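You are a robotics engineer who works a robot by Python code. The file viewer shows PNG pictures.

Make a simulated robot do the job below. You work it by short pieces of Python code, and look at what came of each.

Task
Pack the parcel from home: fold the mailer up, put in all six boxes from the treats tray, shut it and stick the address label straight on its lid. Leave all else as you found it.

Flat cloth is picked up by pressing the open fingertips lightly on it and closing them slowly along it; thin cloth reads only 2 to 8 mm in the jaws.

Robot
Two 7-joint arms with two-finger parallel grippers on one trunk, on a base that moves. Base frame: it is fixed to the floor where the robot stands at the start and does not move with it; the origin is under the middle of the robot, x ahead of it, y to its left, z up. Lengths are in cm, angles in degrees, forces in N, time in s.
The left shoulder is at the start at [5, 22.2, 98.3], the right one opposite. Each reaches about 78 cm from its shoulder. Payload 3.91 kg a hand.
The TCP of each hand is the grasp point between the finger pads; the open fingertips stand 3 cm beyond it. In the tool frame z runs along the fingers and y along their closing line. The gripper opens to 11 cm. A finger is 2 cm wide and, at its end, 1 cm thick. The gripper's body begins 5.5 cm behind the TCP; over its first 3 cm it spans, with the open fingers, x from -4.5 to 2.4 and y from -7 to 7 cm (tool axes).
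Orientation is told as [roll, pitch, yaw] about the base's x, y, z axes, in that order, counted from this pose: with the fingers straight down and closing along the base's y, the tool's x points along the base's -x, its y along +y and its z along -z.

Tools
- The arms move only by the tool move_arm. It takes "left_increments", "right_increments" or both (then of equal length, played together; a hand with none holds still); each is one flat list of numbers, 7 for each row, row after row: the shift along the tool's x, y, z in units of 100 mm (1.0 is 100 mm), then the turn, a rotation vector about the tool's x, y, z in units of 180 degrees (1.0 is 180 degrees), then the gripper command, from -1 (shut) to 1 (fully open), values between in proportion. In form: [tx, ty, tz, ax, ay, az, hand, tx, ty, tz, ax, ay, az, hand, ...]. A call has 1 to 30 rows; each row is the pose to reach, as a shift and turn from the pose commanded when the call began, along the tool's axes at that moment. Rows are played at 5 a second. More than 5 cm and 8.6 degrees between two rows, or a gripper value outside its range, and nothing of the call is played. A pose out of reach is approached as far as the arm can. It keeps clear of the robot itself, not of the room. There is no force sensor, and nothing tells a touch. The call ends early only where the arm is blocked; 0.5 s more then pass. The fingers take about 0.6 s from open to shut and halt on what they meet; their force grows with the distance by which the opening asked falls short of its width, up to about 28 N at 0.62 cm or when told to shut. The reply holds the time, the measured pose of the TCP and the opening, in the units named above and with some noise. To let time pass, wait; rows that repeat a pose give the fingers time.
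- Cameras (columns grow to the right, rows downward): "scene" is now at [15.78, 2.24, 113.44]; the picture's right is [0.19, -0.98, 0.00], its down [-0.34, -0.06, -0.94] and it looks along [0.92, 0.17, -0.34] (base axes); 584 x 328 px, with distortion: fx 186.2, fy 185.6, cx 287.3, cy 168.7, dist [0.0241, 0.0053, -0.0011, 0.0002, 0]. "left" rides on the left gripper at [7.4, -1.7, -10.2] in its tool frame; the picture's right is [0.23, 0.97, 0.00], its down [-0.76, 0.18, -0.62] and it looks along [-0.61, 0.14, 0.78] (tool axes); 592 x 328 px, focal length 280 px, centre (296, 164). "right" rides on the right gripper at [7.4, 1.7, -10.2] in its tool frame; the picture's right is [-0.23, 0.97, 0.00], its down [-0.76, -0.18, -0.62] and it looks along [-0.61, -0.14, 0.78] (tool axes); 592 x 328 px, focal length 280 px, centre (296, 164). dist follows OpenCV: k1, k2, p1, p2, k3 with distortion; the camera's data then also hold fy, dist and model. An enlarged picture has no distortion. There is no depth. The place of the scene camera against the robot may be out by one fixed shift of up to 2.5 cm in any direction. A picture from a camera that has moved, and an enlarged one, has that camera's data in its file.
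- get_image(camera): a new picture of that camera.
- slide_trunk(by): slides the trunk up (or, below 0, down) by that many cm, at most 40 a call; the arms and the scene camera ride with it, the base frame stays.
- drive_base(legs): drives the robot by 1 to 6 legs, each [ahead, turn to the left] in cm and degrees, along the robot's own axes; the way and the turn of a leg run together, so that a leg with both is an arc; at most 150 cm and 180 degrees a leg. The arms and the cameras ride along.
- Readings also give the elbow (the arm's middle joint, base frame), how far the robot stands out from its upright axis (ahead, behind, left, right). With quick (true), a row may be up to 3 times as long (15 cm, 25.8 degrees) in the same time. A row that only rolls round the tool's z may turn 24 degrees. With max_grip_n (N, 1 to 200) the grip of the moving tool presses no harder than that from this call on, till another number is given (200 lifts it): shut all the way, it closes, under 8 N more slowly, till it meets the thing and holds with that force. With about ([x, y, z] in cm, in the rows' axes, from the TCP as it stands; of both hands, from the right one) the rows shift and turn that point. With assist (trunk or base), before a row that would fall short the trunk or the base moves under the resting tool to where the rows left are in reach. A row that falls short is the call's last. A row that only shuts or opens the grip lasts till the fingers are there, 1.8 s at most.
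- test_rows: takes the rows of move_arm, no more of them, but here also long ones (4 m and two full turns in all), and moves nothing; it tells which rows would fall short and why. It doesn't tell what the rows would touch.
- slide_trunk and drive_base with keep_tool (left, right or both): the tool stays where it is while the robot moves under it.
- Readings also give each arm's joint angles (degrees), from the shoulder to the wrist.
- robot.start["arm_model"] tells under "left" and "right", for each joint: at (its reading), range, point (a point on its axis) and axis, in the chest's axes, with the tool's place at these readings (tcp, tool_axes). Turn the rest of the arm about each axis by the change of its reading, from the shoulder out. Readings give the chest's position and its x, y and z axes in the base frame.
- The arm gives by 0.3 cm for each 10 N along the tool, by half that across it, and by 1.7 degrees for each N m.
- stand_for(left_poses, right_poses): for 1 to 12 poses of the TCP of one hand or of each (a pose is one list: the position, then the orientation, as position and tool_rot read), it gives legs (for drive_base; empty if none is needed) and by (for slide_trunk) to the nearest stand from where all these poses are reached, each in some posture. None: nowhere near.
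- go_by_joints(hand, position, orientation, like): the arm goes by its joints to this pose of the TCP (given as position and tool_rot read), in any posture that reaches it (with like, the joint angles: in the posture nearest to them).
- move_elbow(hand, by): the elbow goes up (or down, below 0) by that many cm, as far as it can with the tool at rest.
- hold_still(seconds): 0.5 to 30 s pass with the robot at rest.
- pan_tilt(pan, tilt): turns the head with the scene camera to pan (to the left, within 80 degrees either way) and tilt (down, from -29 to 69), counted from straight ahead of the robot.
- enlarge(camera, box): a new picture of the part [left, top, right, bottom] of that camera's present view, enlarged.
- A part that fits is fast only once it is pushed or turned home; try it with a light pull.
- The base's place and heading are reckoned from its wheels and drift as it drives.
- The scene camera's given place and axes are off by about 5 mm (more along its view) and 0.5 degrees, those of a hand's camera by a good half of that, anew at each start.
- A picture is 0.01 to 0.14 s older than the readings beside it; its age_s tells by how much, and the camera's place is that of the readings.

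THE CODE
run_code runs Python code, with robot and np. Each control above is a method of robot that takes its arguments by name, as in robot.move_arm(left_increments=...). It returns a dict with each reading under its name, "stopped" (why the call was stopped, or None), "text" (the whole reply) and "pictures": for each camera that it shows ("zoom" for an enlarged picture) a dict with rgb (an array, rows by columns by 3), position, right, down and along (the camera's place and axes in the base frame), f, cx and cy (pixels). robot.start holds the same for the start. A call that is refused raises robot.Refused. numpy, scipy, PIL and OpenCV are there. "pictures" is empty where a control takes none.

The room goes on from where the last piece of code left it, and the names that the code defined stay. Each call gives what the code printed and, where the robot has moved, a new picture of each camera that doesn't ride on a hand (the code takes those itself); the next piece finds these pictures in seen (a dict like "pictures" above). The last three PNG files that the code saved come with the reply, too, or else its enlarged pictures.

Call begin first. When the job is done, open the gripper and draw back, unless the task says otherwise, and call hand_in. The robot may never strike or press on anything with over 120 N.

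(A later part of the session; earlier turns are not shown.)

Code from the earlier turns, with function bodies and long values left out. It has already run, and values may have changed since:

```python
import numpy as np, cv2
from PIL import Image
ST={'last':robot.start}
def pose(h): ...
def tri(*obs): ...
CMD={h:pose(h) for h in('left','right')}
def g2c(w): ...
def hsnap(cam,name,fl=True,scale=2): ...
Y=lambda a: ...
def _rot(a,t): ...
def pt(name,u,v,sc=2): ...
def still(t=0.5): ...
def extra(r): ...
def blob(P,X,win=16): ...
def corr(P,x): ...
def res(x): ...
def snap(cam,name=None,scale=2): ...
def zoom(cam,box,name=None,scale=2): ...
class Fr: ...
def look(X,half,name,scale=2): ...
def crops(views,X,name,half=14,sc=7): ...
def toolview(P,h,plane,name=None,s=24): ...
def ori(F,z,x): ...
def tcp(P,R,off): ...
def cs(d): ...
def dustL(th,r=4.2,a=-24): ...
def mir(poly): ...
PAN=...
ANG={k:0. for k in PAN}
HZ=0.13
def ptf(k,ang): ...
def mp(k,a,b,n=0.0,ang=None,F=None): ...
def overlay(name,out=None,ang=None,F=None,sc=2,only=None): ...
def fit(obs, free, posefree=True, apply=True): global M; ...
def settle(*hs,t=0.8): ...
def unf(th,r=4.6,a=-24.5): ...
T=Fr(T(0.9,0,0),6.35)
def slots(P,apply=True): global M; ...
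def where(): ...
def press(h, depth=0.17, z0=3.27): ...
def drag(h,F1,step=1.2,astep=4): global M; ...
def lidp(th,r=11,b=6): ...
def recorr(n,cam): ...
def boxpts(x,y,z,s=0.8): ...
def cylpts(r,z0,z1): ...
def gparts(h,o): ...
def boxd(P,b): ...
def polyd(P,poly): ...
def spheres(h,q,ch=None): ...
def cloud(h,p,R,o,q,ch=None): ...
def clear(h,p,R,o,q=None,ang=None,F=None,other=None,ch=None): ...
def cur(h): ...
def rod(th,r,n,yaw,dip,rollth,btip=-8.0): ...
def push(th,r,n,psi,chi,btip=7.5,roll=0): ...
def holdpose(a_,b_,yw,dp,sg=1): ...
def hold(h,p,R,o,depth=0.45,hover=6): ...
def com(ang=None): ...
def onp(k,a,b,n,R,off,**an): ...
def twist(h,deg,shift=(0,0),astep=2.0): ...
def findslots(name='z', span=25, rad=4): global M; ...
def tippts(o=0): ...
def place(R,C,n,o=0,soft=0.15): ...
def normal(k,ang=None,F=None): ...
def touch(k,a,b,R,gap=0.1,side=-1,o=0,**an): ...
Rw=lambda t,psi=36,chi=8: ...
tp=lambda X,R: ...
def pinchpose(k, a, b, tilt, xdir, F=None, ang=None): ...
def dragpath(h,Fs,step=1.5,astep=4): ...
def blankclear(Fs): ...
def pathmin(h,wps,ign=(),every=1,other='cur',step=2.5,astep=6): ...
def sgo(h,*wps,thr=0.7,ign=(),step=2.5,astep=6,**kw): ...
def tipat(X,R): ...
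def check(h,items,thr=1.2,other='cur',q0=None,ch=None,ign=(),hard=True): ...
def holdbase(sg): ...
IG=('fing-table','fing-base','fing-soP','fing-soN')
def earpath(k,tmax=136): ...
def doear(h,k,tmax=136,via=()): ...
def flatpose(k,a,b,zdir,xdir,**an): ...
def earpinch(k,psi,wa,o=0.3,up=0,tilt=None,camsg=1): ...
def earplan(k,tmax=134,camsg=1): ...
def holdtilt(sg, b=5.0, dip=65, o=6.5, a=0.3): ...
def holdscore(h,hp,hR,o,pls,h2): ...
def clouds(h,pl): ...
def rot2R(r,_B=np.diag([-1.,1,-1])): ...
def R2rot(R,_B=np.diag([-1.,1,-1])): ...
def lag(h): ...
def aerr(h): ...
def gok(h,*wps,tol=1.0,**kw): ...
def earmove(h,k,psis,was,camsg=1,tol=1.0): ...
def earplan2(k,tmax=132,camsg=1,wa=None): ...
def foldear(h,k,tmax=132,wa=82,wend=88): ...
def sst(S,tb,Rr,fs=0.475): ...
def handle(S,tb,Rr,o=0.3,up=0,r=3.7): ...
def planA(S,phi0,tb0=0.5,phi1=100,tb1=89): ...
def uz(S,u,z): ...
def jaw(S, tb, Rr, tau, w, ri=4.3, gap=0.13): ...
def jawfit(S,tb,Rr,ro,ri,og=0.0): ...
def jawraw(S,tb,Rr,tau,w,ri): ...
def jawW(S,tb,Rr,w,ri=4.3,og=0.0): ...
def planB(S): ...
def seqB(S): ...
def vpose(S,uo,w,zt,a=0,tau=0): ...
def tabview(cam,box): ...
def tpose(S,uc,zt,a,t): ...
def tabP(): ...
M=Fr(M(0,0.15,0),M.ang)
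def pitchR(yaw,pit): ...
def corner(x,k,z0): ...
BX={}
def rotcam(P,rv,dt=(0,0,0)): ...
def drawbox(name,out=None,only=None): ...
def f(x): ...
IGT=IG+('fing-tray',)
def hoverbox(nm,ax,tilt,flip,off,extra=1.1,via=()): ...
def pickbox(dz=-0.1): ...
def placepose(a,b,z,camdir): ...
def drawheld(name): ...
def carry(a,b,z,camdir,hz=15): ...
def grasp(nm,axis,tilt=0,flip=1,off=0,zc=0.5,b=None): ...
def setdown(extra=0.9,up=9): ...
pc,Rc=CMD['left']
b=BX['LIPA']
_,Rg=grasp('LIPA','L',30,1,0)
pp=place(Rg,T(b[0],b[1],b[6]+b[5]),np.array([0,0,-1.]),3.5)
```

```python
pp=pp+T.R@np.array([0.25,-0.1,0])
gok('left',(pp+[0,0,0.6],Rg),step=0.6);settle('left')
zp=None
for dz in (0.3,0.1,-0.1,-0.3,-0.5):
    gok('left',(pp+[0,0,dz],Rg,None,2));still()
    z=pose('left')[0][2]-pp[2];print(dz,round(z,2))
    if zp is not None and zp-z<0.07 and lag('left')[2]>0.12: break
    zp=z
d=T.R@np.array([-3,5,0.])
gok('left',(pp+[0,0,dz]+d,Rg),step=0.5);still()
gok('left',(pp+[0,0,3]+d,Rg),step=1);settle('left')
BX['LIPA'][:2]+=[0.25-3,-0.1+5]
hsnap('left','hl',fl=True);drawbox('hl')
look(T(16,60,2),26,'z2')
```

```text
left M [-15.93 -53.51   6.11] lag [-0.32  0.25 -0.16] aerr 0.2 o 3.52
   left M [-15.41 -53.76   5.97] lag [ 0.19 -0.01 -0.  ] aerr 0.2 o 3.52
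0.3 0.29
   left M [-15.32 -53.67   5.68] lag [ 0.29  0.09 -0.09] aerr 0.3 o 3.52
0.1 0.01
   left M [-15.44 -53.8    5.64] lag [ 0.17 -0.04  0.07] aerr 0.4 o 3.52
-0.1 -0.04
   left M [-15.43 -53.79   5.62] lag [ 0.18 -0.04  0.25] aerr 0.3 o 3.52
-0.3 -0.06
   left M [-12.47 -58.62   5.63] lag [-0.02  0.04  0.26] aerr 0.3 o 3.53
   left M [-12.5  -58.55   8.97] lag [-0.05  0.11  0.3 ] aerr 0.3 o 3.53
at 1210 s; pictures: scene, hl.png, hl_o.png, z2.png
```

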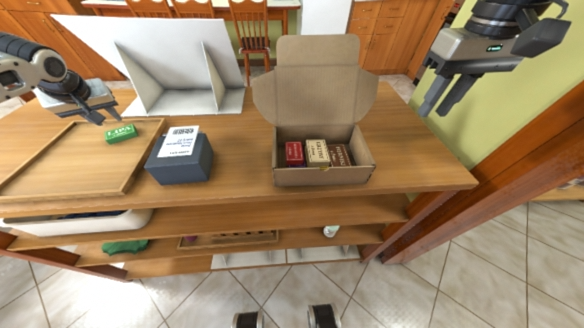

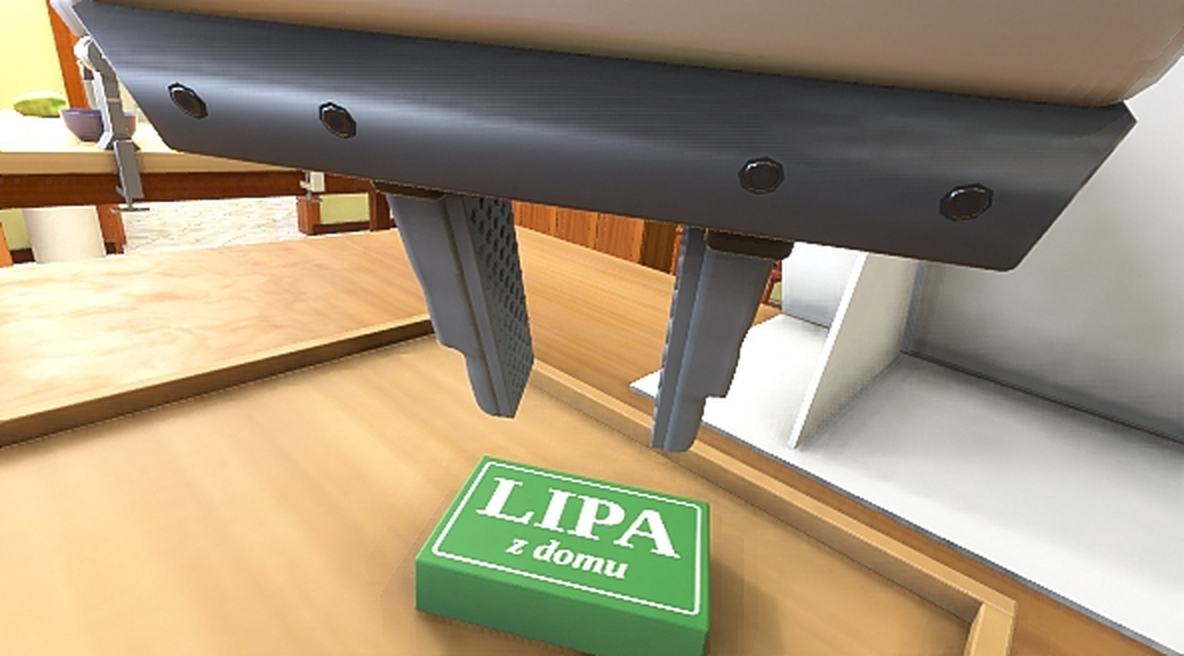

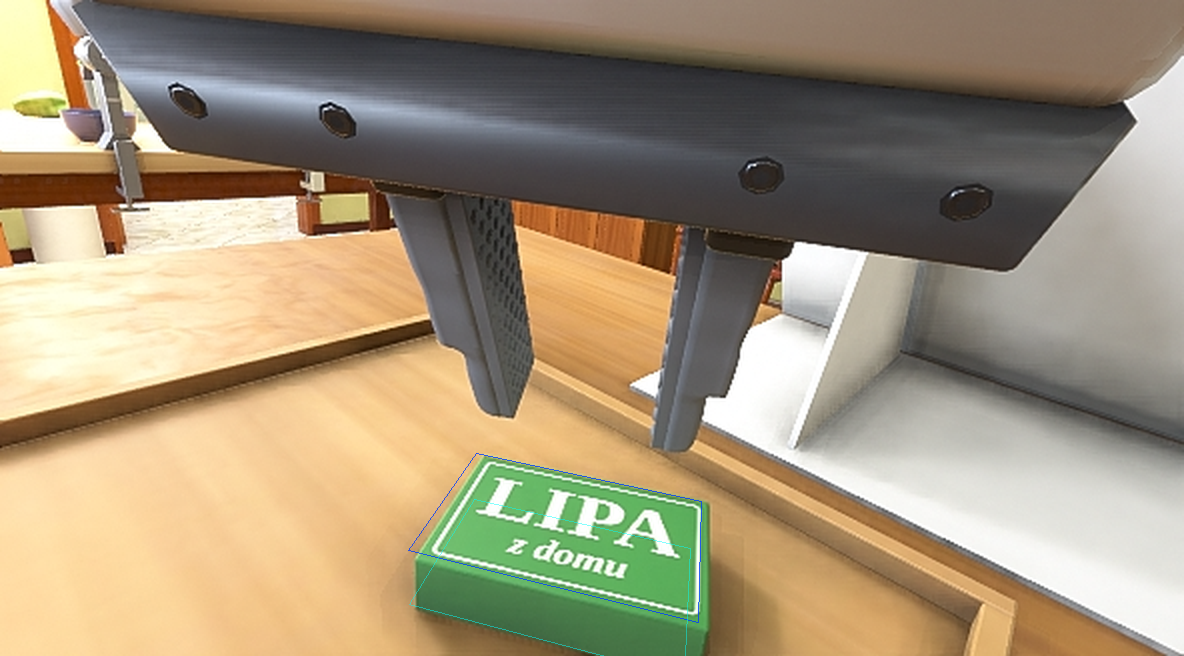

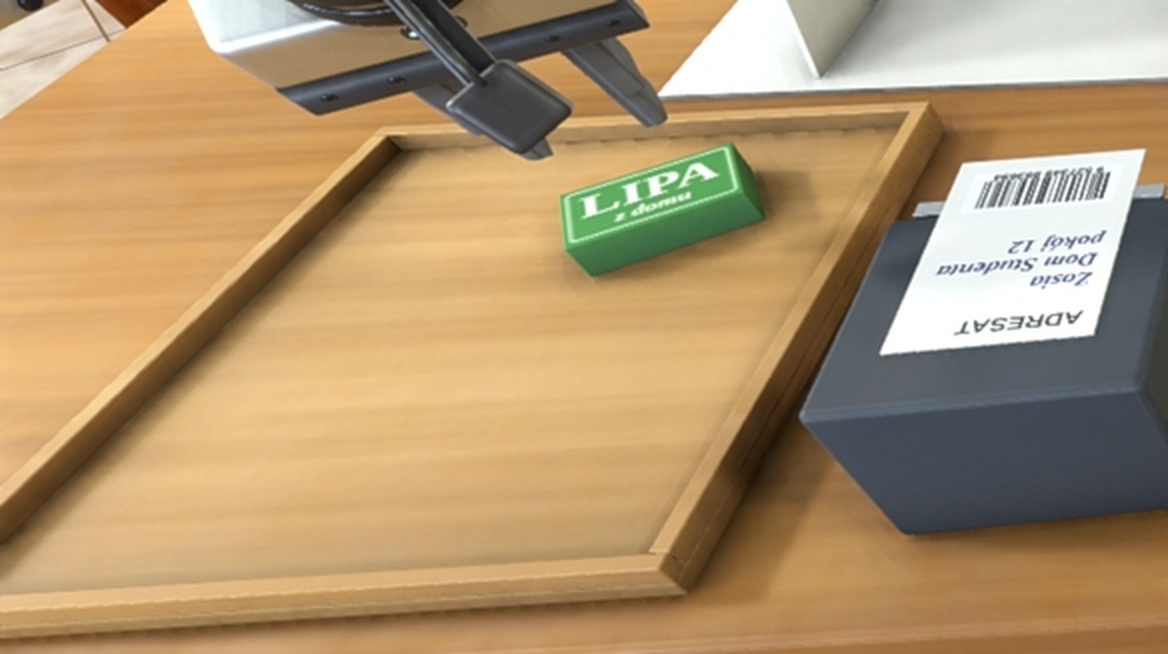

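```python
BX['LIPA'][:2]+=np.array([0.5,-0.867])*0.22
p_,R_=grasp('LIPA','L',26,1,0);ST['g']=('LIPA','L',p_,R_,8.9)
sgo('left',(p_+[0,0,4],R_,g2c(8.9)),(p_+[0,0,2.6],R_),ign=IGT,max_grip_n=200);settle('left')
pickbox()
pc,Rc=CMD['left']
sgo('left',(T(9,52,21),Rc),ign=IG)
carry(-0.6,5.9,2.3,[0,-1,0])
```

```text
path left 2 {} ik 0.0 [ 81  46 -84  50  70 -65  37]
l [79.01, 37.71, 90.58] [0.0, -25.9, 36.4] o=8.91 t=1210.8 err [[-0.13, 0.02, -0.42]]
   left M [-12.28 -58.4    4.6 ] lag [ 0.01 -0.09  0.33] aerr 0.3 o 8.91
   left M [-12.31 -58.36   4.6 ] lag [-0.01 -0.06  0.33] aerr 0.3 o 7.37
opening 7.37 expected 7.35
   left M [-12.34 -58.34   6.24] lag [-0.04 -0.04  0.37] aerr 0.3 o 7.37
   left M [-12.28 -58.36  20.74] lag [ 0.02 -0.05  0.37] aerr 0.3 o 7.37
  path left 7 {} ik 0.0 [ 96  71 -81 105  73 -92  62]
l [64.94, 28.87, 105.32] [0.1, -26.0, 35.9] o=7.37 t=1220.1 err [[-0.05, 0.1, 0.29]]
0  [ 76  -7 -80  56  86 -70 -33] {'fing-back': 1.2, 'fing-lid': 1.4}
  path left 24 {} ik 0.0 [ 87  -7 -80  57  94 -74 -30]
l [72.18, -26.1, 98.32] [0.0, -26.3, -85.7] o=7.37 t=1225.5 err [[-0.32, 0.17, 0.17]]
at 1226 s; pictures: scene, z1.png, z1_o.png, hl_o.png
```

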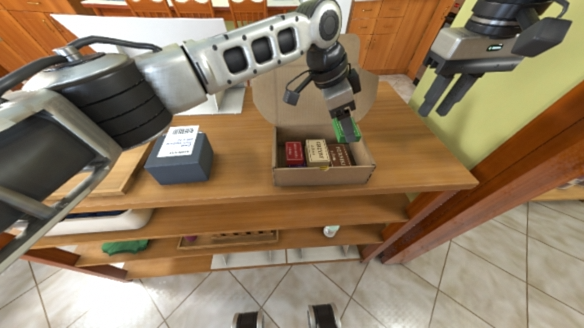

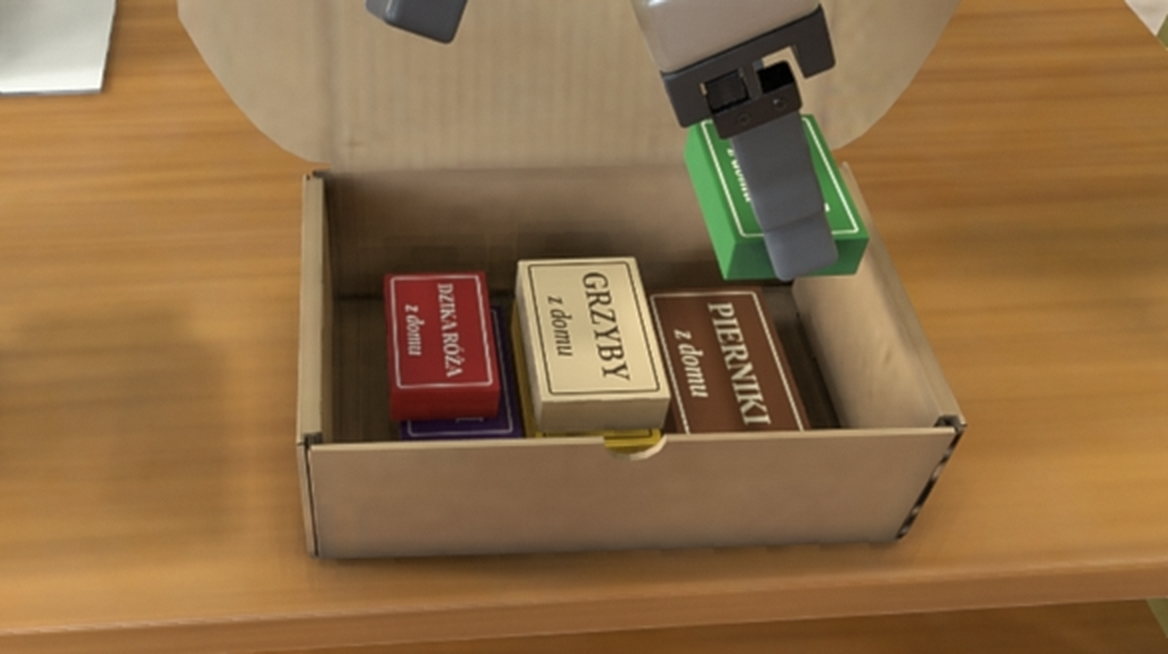

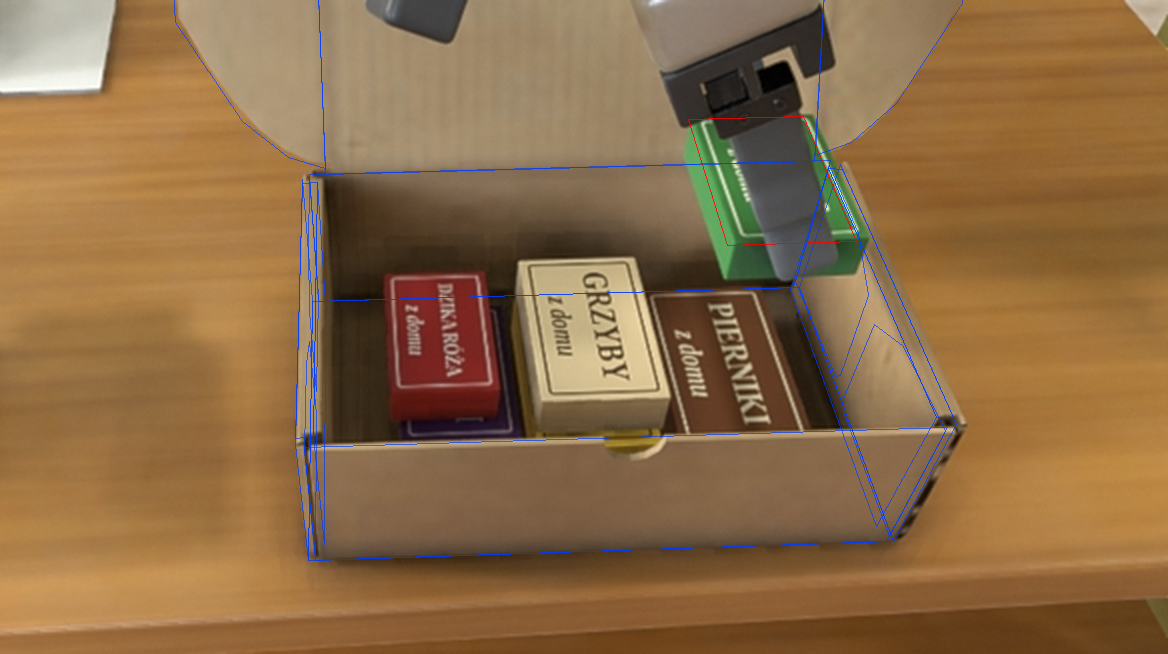

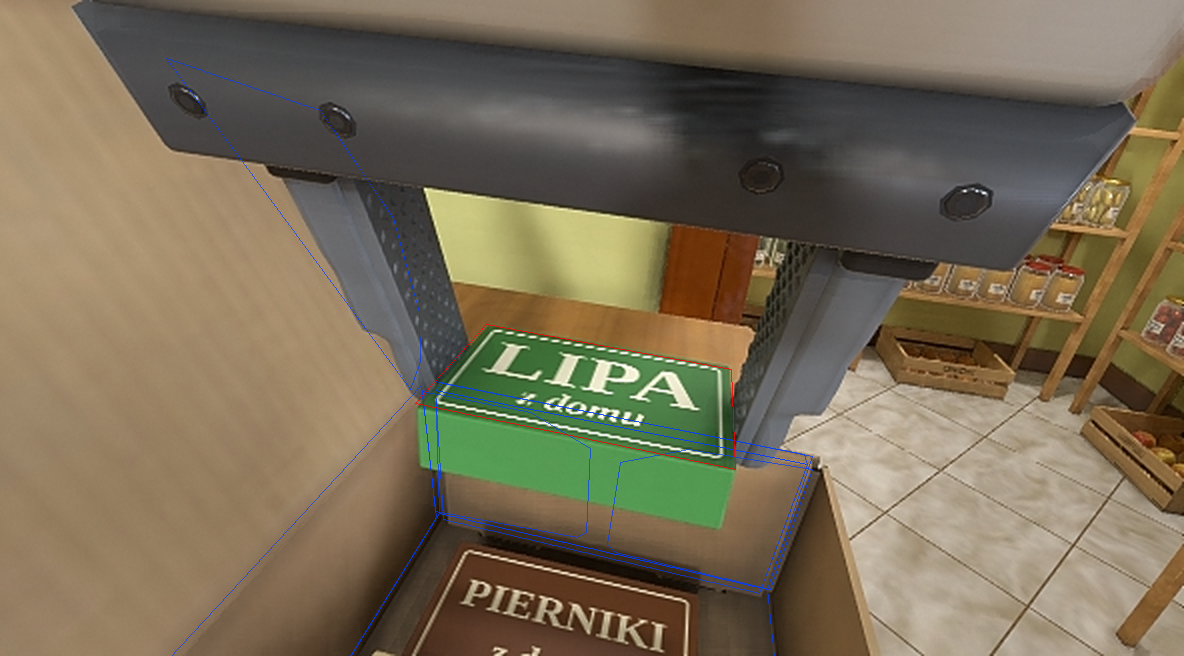

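```python
setdown(extra=1.0,up=8)
sgo('left',(T(2,26,24),Y(T.ang-30),g2c(3)),ign=IG)
settle('left','right')
look(M(0,0,3),22,'z1')
look(M(-10,0,14),36,'z2');overlay('z2')
```

```text
left M [-0.62  4.93  7.05] lag [-0.02  0.    0.03] aerr 0.2 o 7.37
   left M [-0.69  5.19  6.74] lag [-0.09  0.26  0.07] aerr 0.3 o 7.37
   left M [-0.51  5.    6.47] lag [0.09 0.07 0.05] aerr 0.4 o 7.37
   left M [-0.58  5.05  6.22] lag [0.02 0.12 0.05] aerr 0.3 o 7.37
   left M [-0.64  5.04  6.1 ] lag [-0.04  0.11  0.18] aerr 0.3 o 7.37
   left M [-0.63  5.03  6.08] lag [-0.03  0.1   0.41] aerr 0.2 o 7.37
released at -0.04
   left M [-0.69  5.05  5.95] lag [-0.09  0.12 -0.08] aerr 0.2 o 8.39
   left M [-0.64  4.96  8.8 ] lag [-0.04  0.03  0.18] aerr 0.2 o 8.39
   left M [-0.48  5.07 14.28] lag [0.12 0.14 0.16] aerr 0.2 o 8.39
   left M [ 0.97  4.78 20.23] lag [ 0.07 -0.15  0.11] aerr 0.2 o 8.39
  path left 13 {} ik 0.0 [ 104   37  -81  104  105 -104   39]
l [61.04, 1.86, 108.16] [-0.2, 0.0, -23.9] o=2.99 t=1242.2 err [[0.13, -0.29, 0.13]]
at 1243 s; pictures: scene, z1.png, z2.png, z2_o.png
```

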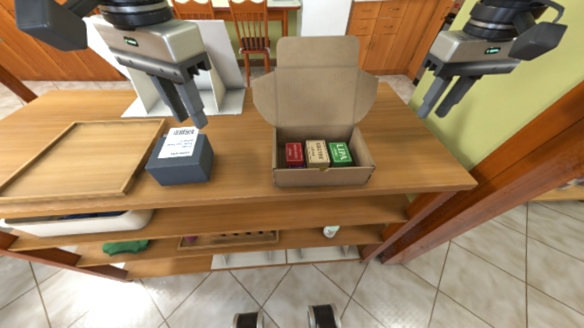

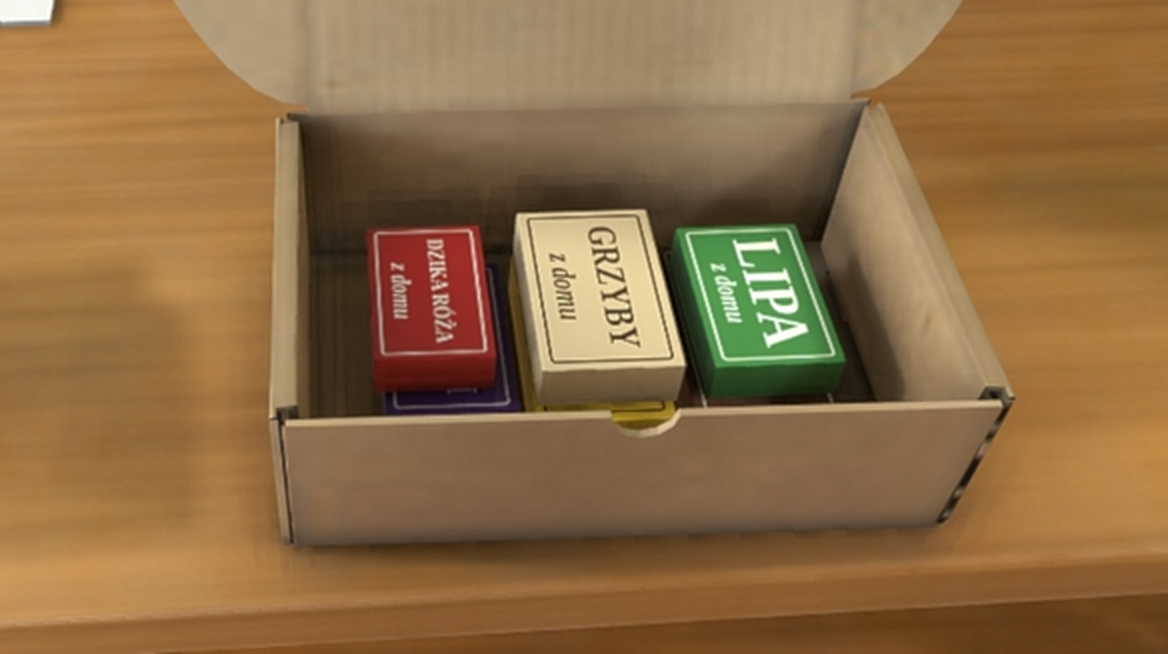

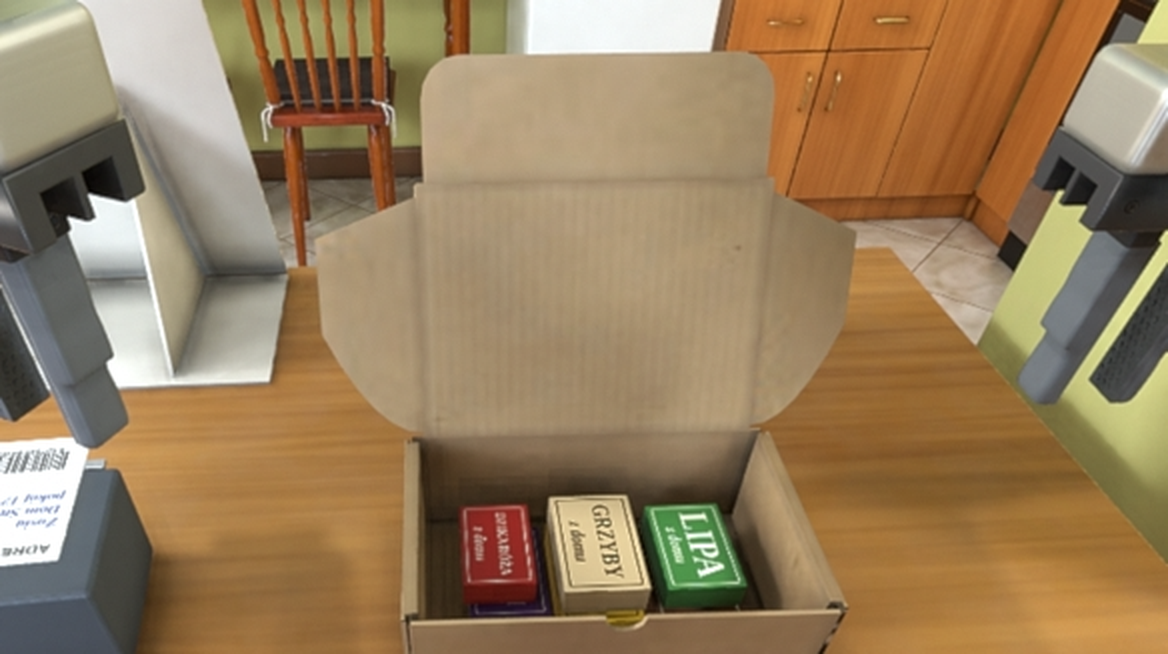

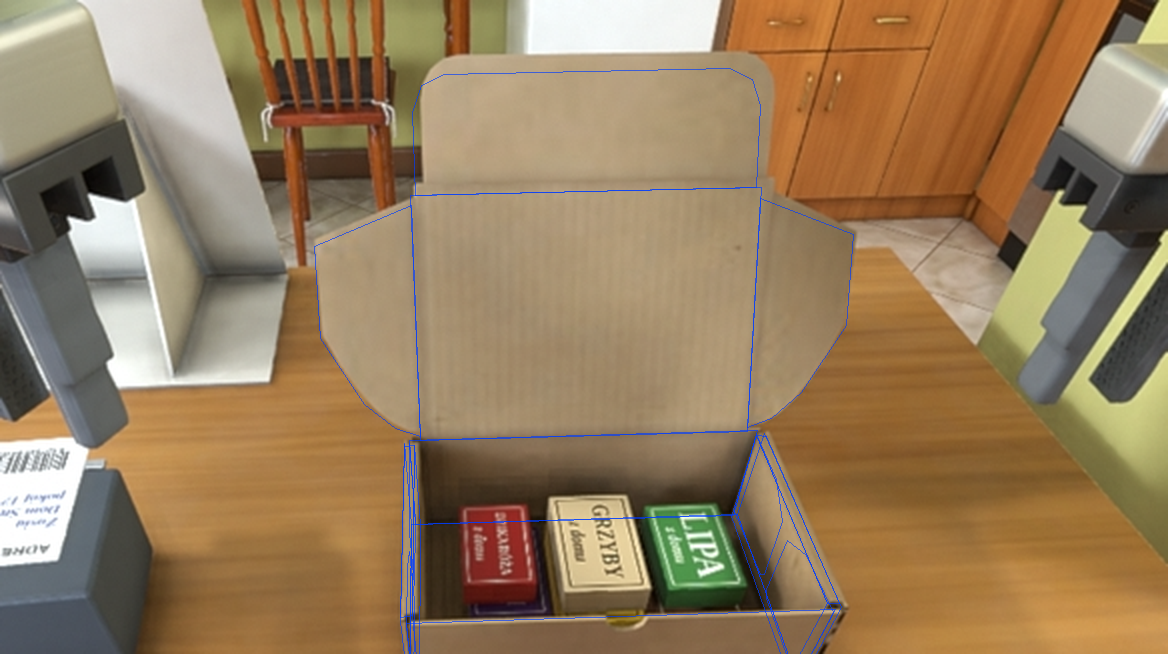

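```python
def aim(h,campos,target,up):
    # tool pose so that the hand camera sits at campos and looks at target, image 'down'(towards the gripper body) along up
    sg=-1 if h=='left' else 1
    al=np.array([-0.61,-sg*0.14,0.78]);dn=np.array([-0.76,-sg*0.18,-0.62]);al/=np.linalg.norm(al);dn-=al*(al@dn);dn/=np.linalg.norm(dn)
    A=np.c_[al,dn,np.cross(al,dn)]
    f_=np.array(target,float)-campos;f_/=np.linalg.norm(f_);u=np.array(up,float);u-=f_*(u@f_);u/=np.linalg.norm(u)
    Rm=np.c_[f_,u,np.cross(f_,u)]@A.T
    return np.array(campos)-Rm@np.array([7.4,sg*1.7,-10.2]),Rm
pr,Rr_=aim('right',M(14,24,24),M(-12,4,24),[0,0,1])
plf,Rl_=aim('left',M(14,-24,24),M(-12,-4,24),[0,0,1])
print(M.inv(pr),M.inv(plf))
sgo('right',(pr,Rr_,g2c(11)));sgo('left',(plf,Rl_,g2c(11)))
settle('left','right')
hsnap('right','hr');hsnap('left','hl');look(M(-10,0,14),30,'z2')
```

```text
[ 3.93 16.26 23.54] [  3.93 -16.26  23.54]
  path right 12 {} ik 0.0 [ 123   88 -111  126   95  -48   -9]
r [68.9, -37.93, 107.65] [-15.8, -49.3, 62.8] o=11.0 t=1246.4 err [[0.01, -0.01, 0.08]]
  path left 10 {} ik 0.0 [ 91  46 -79 126  62 -61  34]
l [66.17, -5.36, 107.43] [16.2, -49.3, -53.8] o=10.98 t=1248.8 err [[-0.14, 0.15, -0.14]]
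at 1250 s; pictures: scene, hr.png, hl.png, z2.png
```

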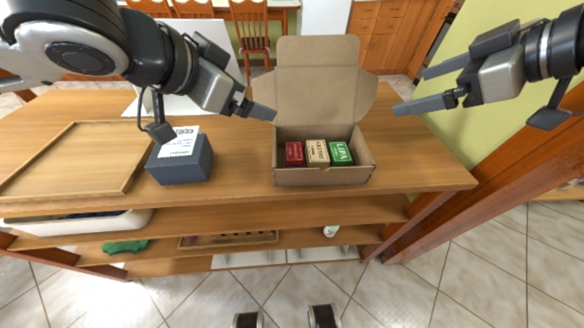

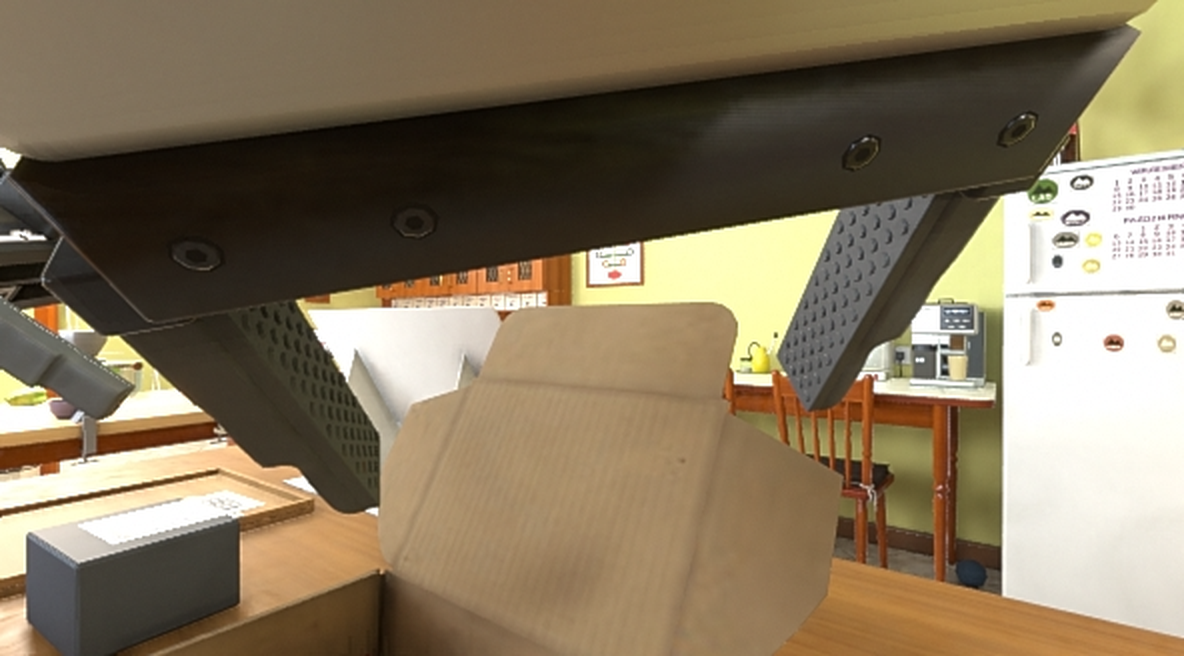

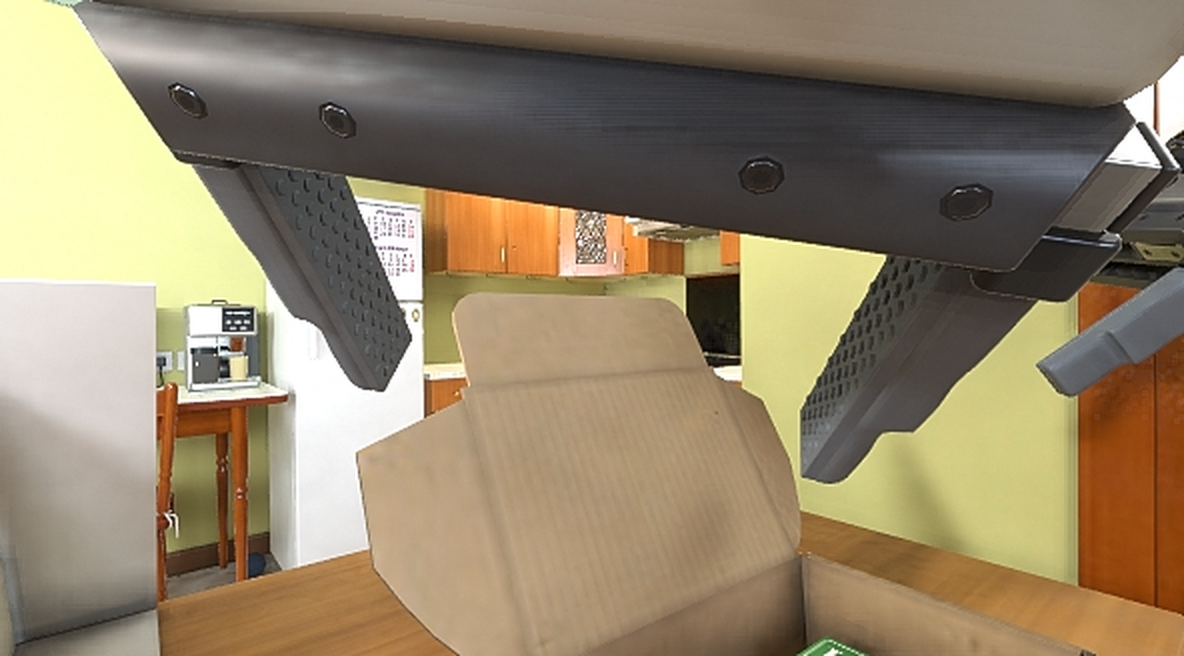

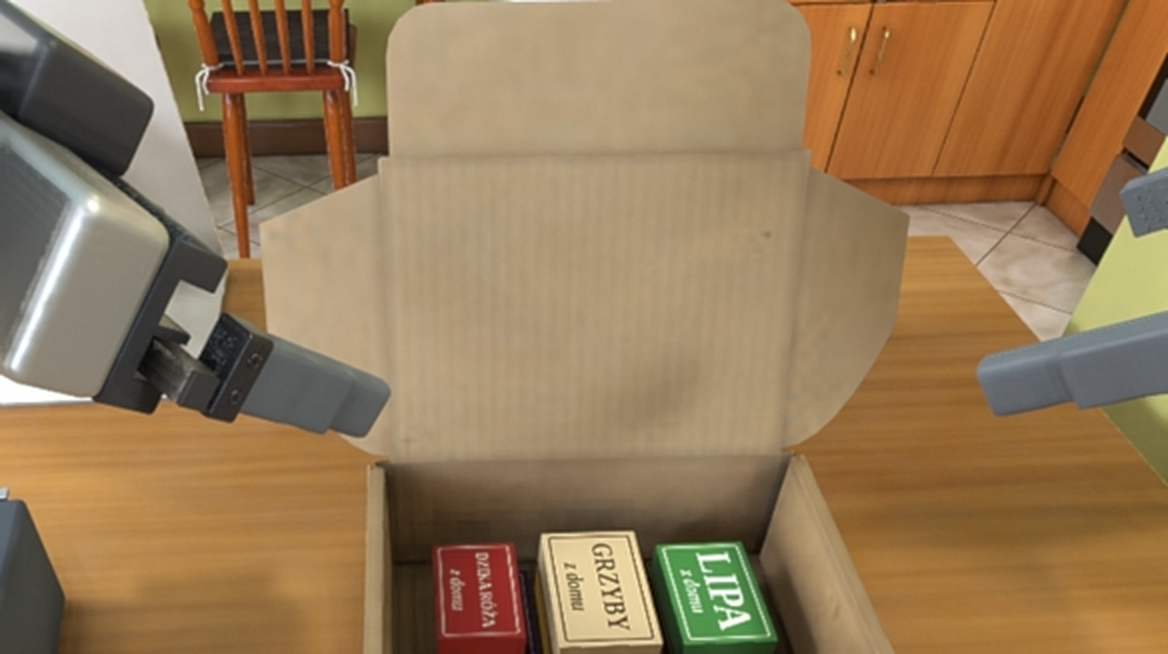

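```python
import inspect
def t3(*obs):
    X,e=tri(*[pt(*o) for o in obs]);return M.inv(X).round(2),np.round(e,2)
print('tuck hinge N',t3(('z2',379,157),('hl',461,388),('hr',474,377)))
print('tuck hinge P',t3(('z2',811,150),('hl',713,367),('hr',729,400)))
print('dN26',t3(('z2',260,222),('hl',357,453),('hr',412,404)))
print('dP26',t3(('z2',909,214),('hl',763,401),('hr',841,475)))
print('dP21',t3(('z2',899,310),('hr',829,596)))
print('hingeP',t3(('z2',785,453),('hl',800,552)))
print('hingeN',t3(('z2',390,458),('hr',386,568)))
print('tuck top N',t3(('hl',470,293),('hr',520,308)))
print('tuck top P',t3(('hl',668,298),('hr',718,303)))
for k,a,b in [('lid',-29.3,10.8),('lid',-14.65,10.8),('dP',-26.5,16.9),('dP',-21.1,16.9),('dN',-26.5,-16.9),('tuck',-35.8,8.5)]:
    print(k,a,b,M.inv(mp(k,a,b)).round(2))
print(HZ)
overlay('z2');overlay('hl');overlay('hr')
```

```text
tuck hinge N (array([-15.48, -10.58,  20.1 ]), array([0.11, 0.06, 0.07]))
tuck hinge P (array([-15.15,  10.84,  20.17]), array([0.04, 0.05, 0.03]))
dN26 (array([-14.04, -16.68,  17.61]), array([0.18, 0.09, 0.11]))
dP26 (array([-14.69,  16.72,  17.09]), array([0.05, 0.17, 0.12]))
dP21 (array([-12.35,  16.9 ,  12.75]), array([0.35, 0.35]))
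hingeP (array([-7.58, 10.93,  7.67]), array([0.03, 0.03]))
hingeN (array([ -7.75, -10.55,   7.78]), array([0.09, 0.09]))
tuck top N (array([-18.48,  -8.61,  25.6 ]), array([0.09, 0.09]))
tuck top P (array([-18.09,   8.76,  25.66]), array([0.06, 0.06]))
lid -29.3 10.8 [-16.64  10.8   19.05]
lid -14.65 10.8 [-8.01 10.8   7.22]
dP -26.5 16.9 [-15.12  16.9   16.7 ]
dP -21.1 16.9 [-11.94  16.9   12.33]
dN -26.5 -16.9 [-14.99 -16.9   16.79]
tuck -35.8 8.5 [-20.47   8.5   24.31]
0.13
at 1250 s; pictures: z2_o.png, hl_o.png, hr_o.png
```

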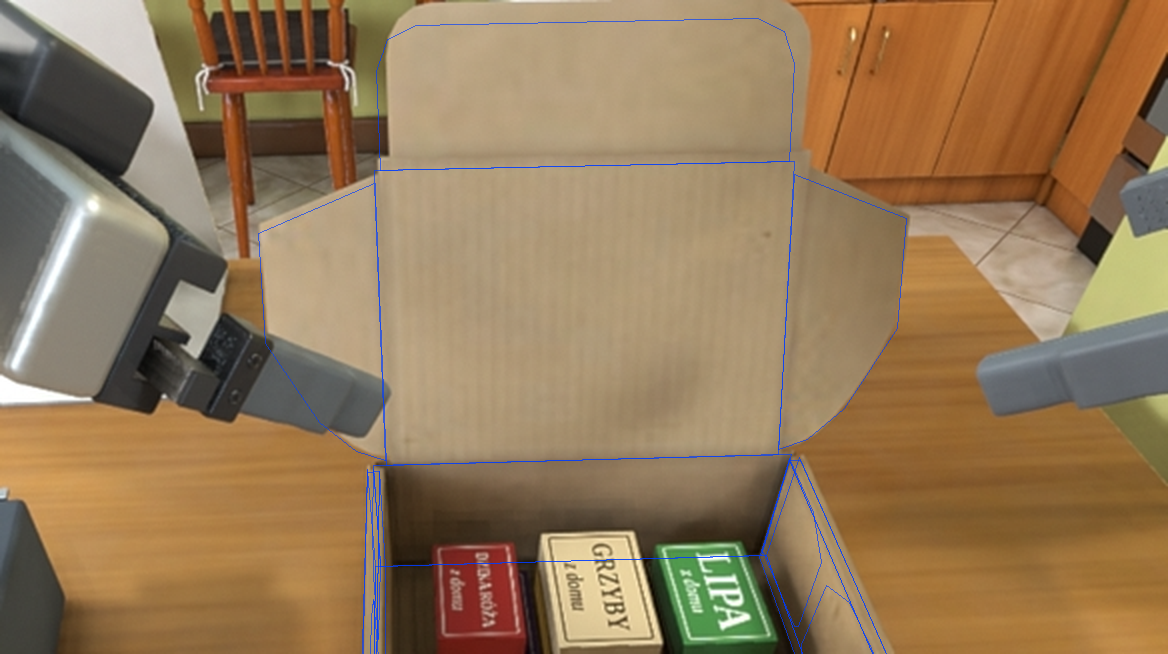

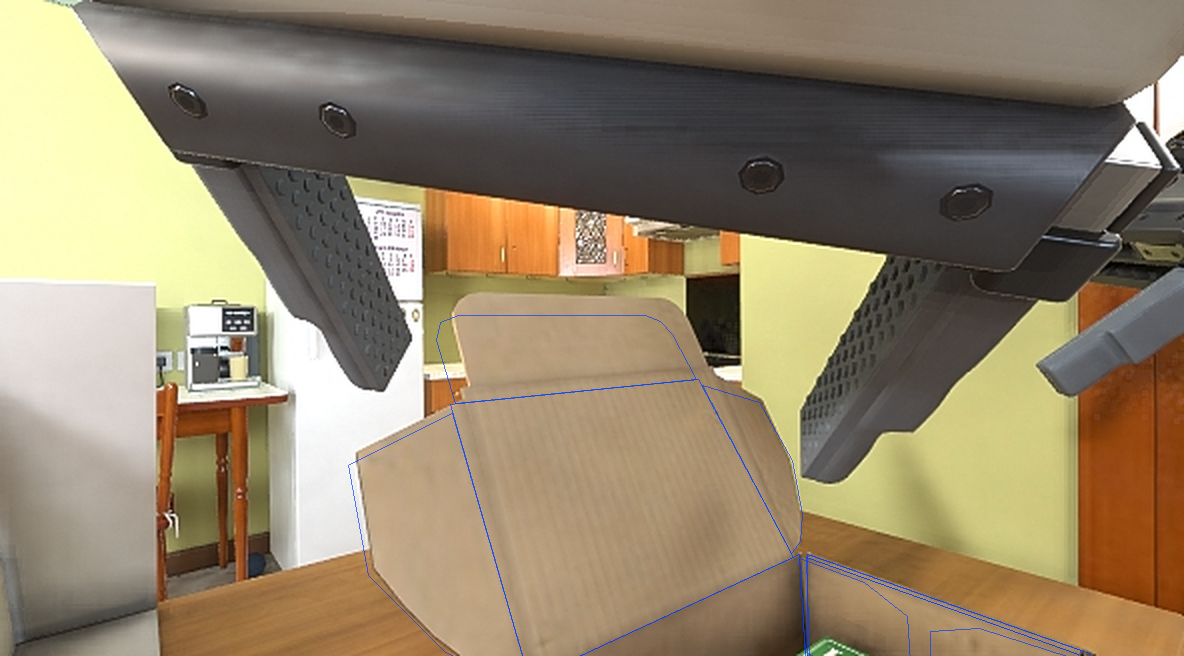

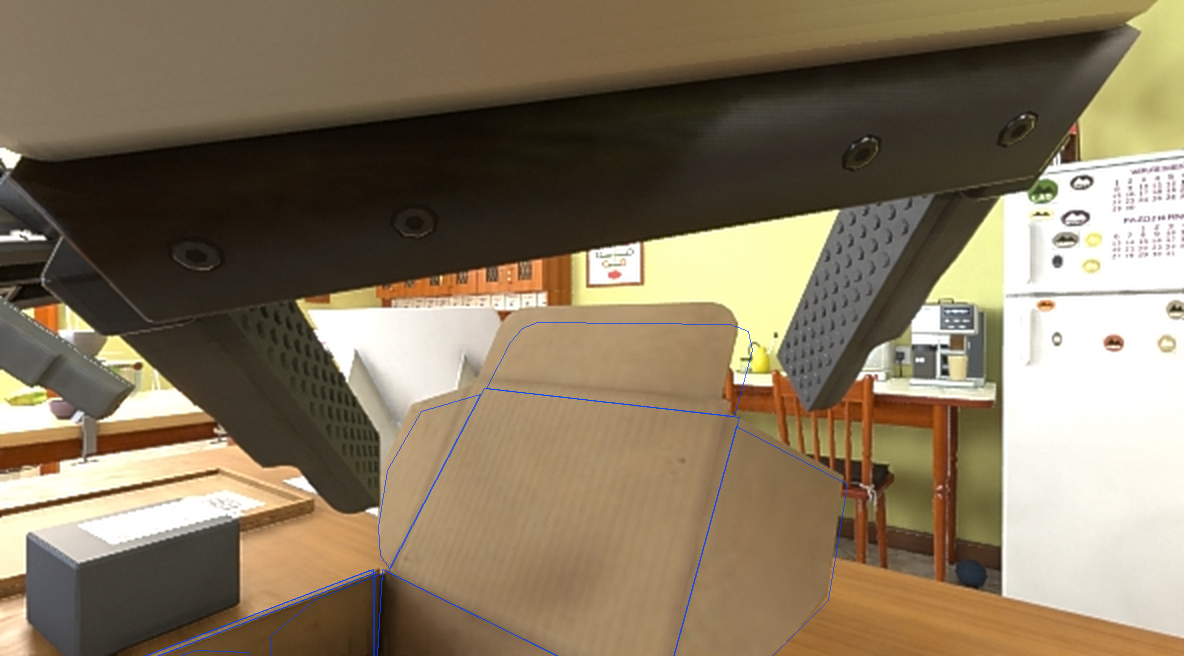

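```python
def ptf(k,ang):
    par,hp,od,_=PAN[k]
    if par is None: return np.eye(3),np.zeros(3)
    Rp,tp=ptf(par,ang);ax=np.cross([od[0],od[1],0],[0,0,1.]);Ri=_rot(ax,np.radians(ang[k]));h=np.array([hp[0],hp[1],HZ])
    off=np.array([od[0],od[1],0.])*ang.get('off_'+k,0.0)
    return Rp@Ri,Rp@(h+off-Ri@h)+tp
ANG['off_lid']=0.0;ANG['off_tuck']=0.0
obs=[('z2',379,157,'lid',-29.3,-10.8),('hl',461,388,'lid',-29.3,-10.8),('hr',474,377,'lid',-29.3,-10.8),
('z2',811,150,'lid',-29.3,10.8),('hl',713,367,'lid',-29.3,10.8),('hr',729,400,'lid',-29.3,10.8),
('z2',260,222,'dN',-26.5,-16.9),('hl',357,453,'dN',-26.5,-16.9),('hr',412,404,'dN',-26.5,-16.9),
('z2',909,214,'dP',-26.5,16.9),('hl',763,401,'dP',-26.5,16.9),('hr',841,475,'dP',-26.5,16.9),
('z2',785,453,'lid',-14.65,10.8),('hl',800,552,'lid',-14.65,10.8),('z2',390,458,'lid',-14.65,-10.8),('hr',386,568,'lid',-14.65,-10.8),
('hl',470,293,'tuck',-35.8,-8.5),('hr',520,308,'tuck',-35.8,-8.5),('hl',668,298,'tuck',-35.8,8.5),('hr',718,303,'tuck',-35.8,8.5)]
fit(obs,['back','lid','tuck','dP','dN','off_lid'],posefree=False,apply=False)
fit(obs,['back','lid','tuck','dP','dN','off_lid','off_tuck'],posefree=False,apply=False)
fit(obs,['back','lid','tuck','dP','dN','off_lid'],posefree=False,apply=True)
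overlay('z2');overlay('hl');overlay('hr')
```

```text
Fr([ 71.51 -21.41  84.03],184.55) {'back': 89.4, 'lid': -30.8, 'tuck': 1.7, 'dP': -11.1, 'dN': -3.3, 'off_lid': 0.4} res cm [0.34 0.05 0.26 0.13 0.1  0.07 0.34 0.19 0.05 0.04 0.24 0.14 0.15 0.14
 0.38 0.2  0.12 0.27 0.47 0.17]
Fr([ 71.51 -21.41  84.03],184.55) {'back': 89.3, 'lid': -30.9, 'tuck': 3.1, 'dP': -11.1, 'dN': -3.3, 'off_lid': 0.4, 'off_tuck': -0.3} res cm [0.33 0.07 0.23 0.14 0.13 0.06 0.31 0.2  0.09 0.07 0.27 0.13 0.15 0.12
 0.35 0.2  0.2  0.15 0.32 0.17]
Fr([ 71.51 -21.41  84.03],184.55) {'back': 89.4, 'lid': -30.8, 'tuck': 1.7, 'dP': -11.1, 'dN': -3.3, 'off_lid': 0.4} res cm [0.34 0.05 0.26 0.13 0.1  0.07 0.34 0.19 0.05 0.04 0.24 0.14 0.15 0.14
 0.38 0.2  0.12 0.27 0.47 0.17]
at 1250 s; pictures: z2_o.png, hl_o.png, hr_o.png
```

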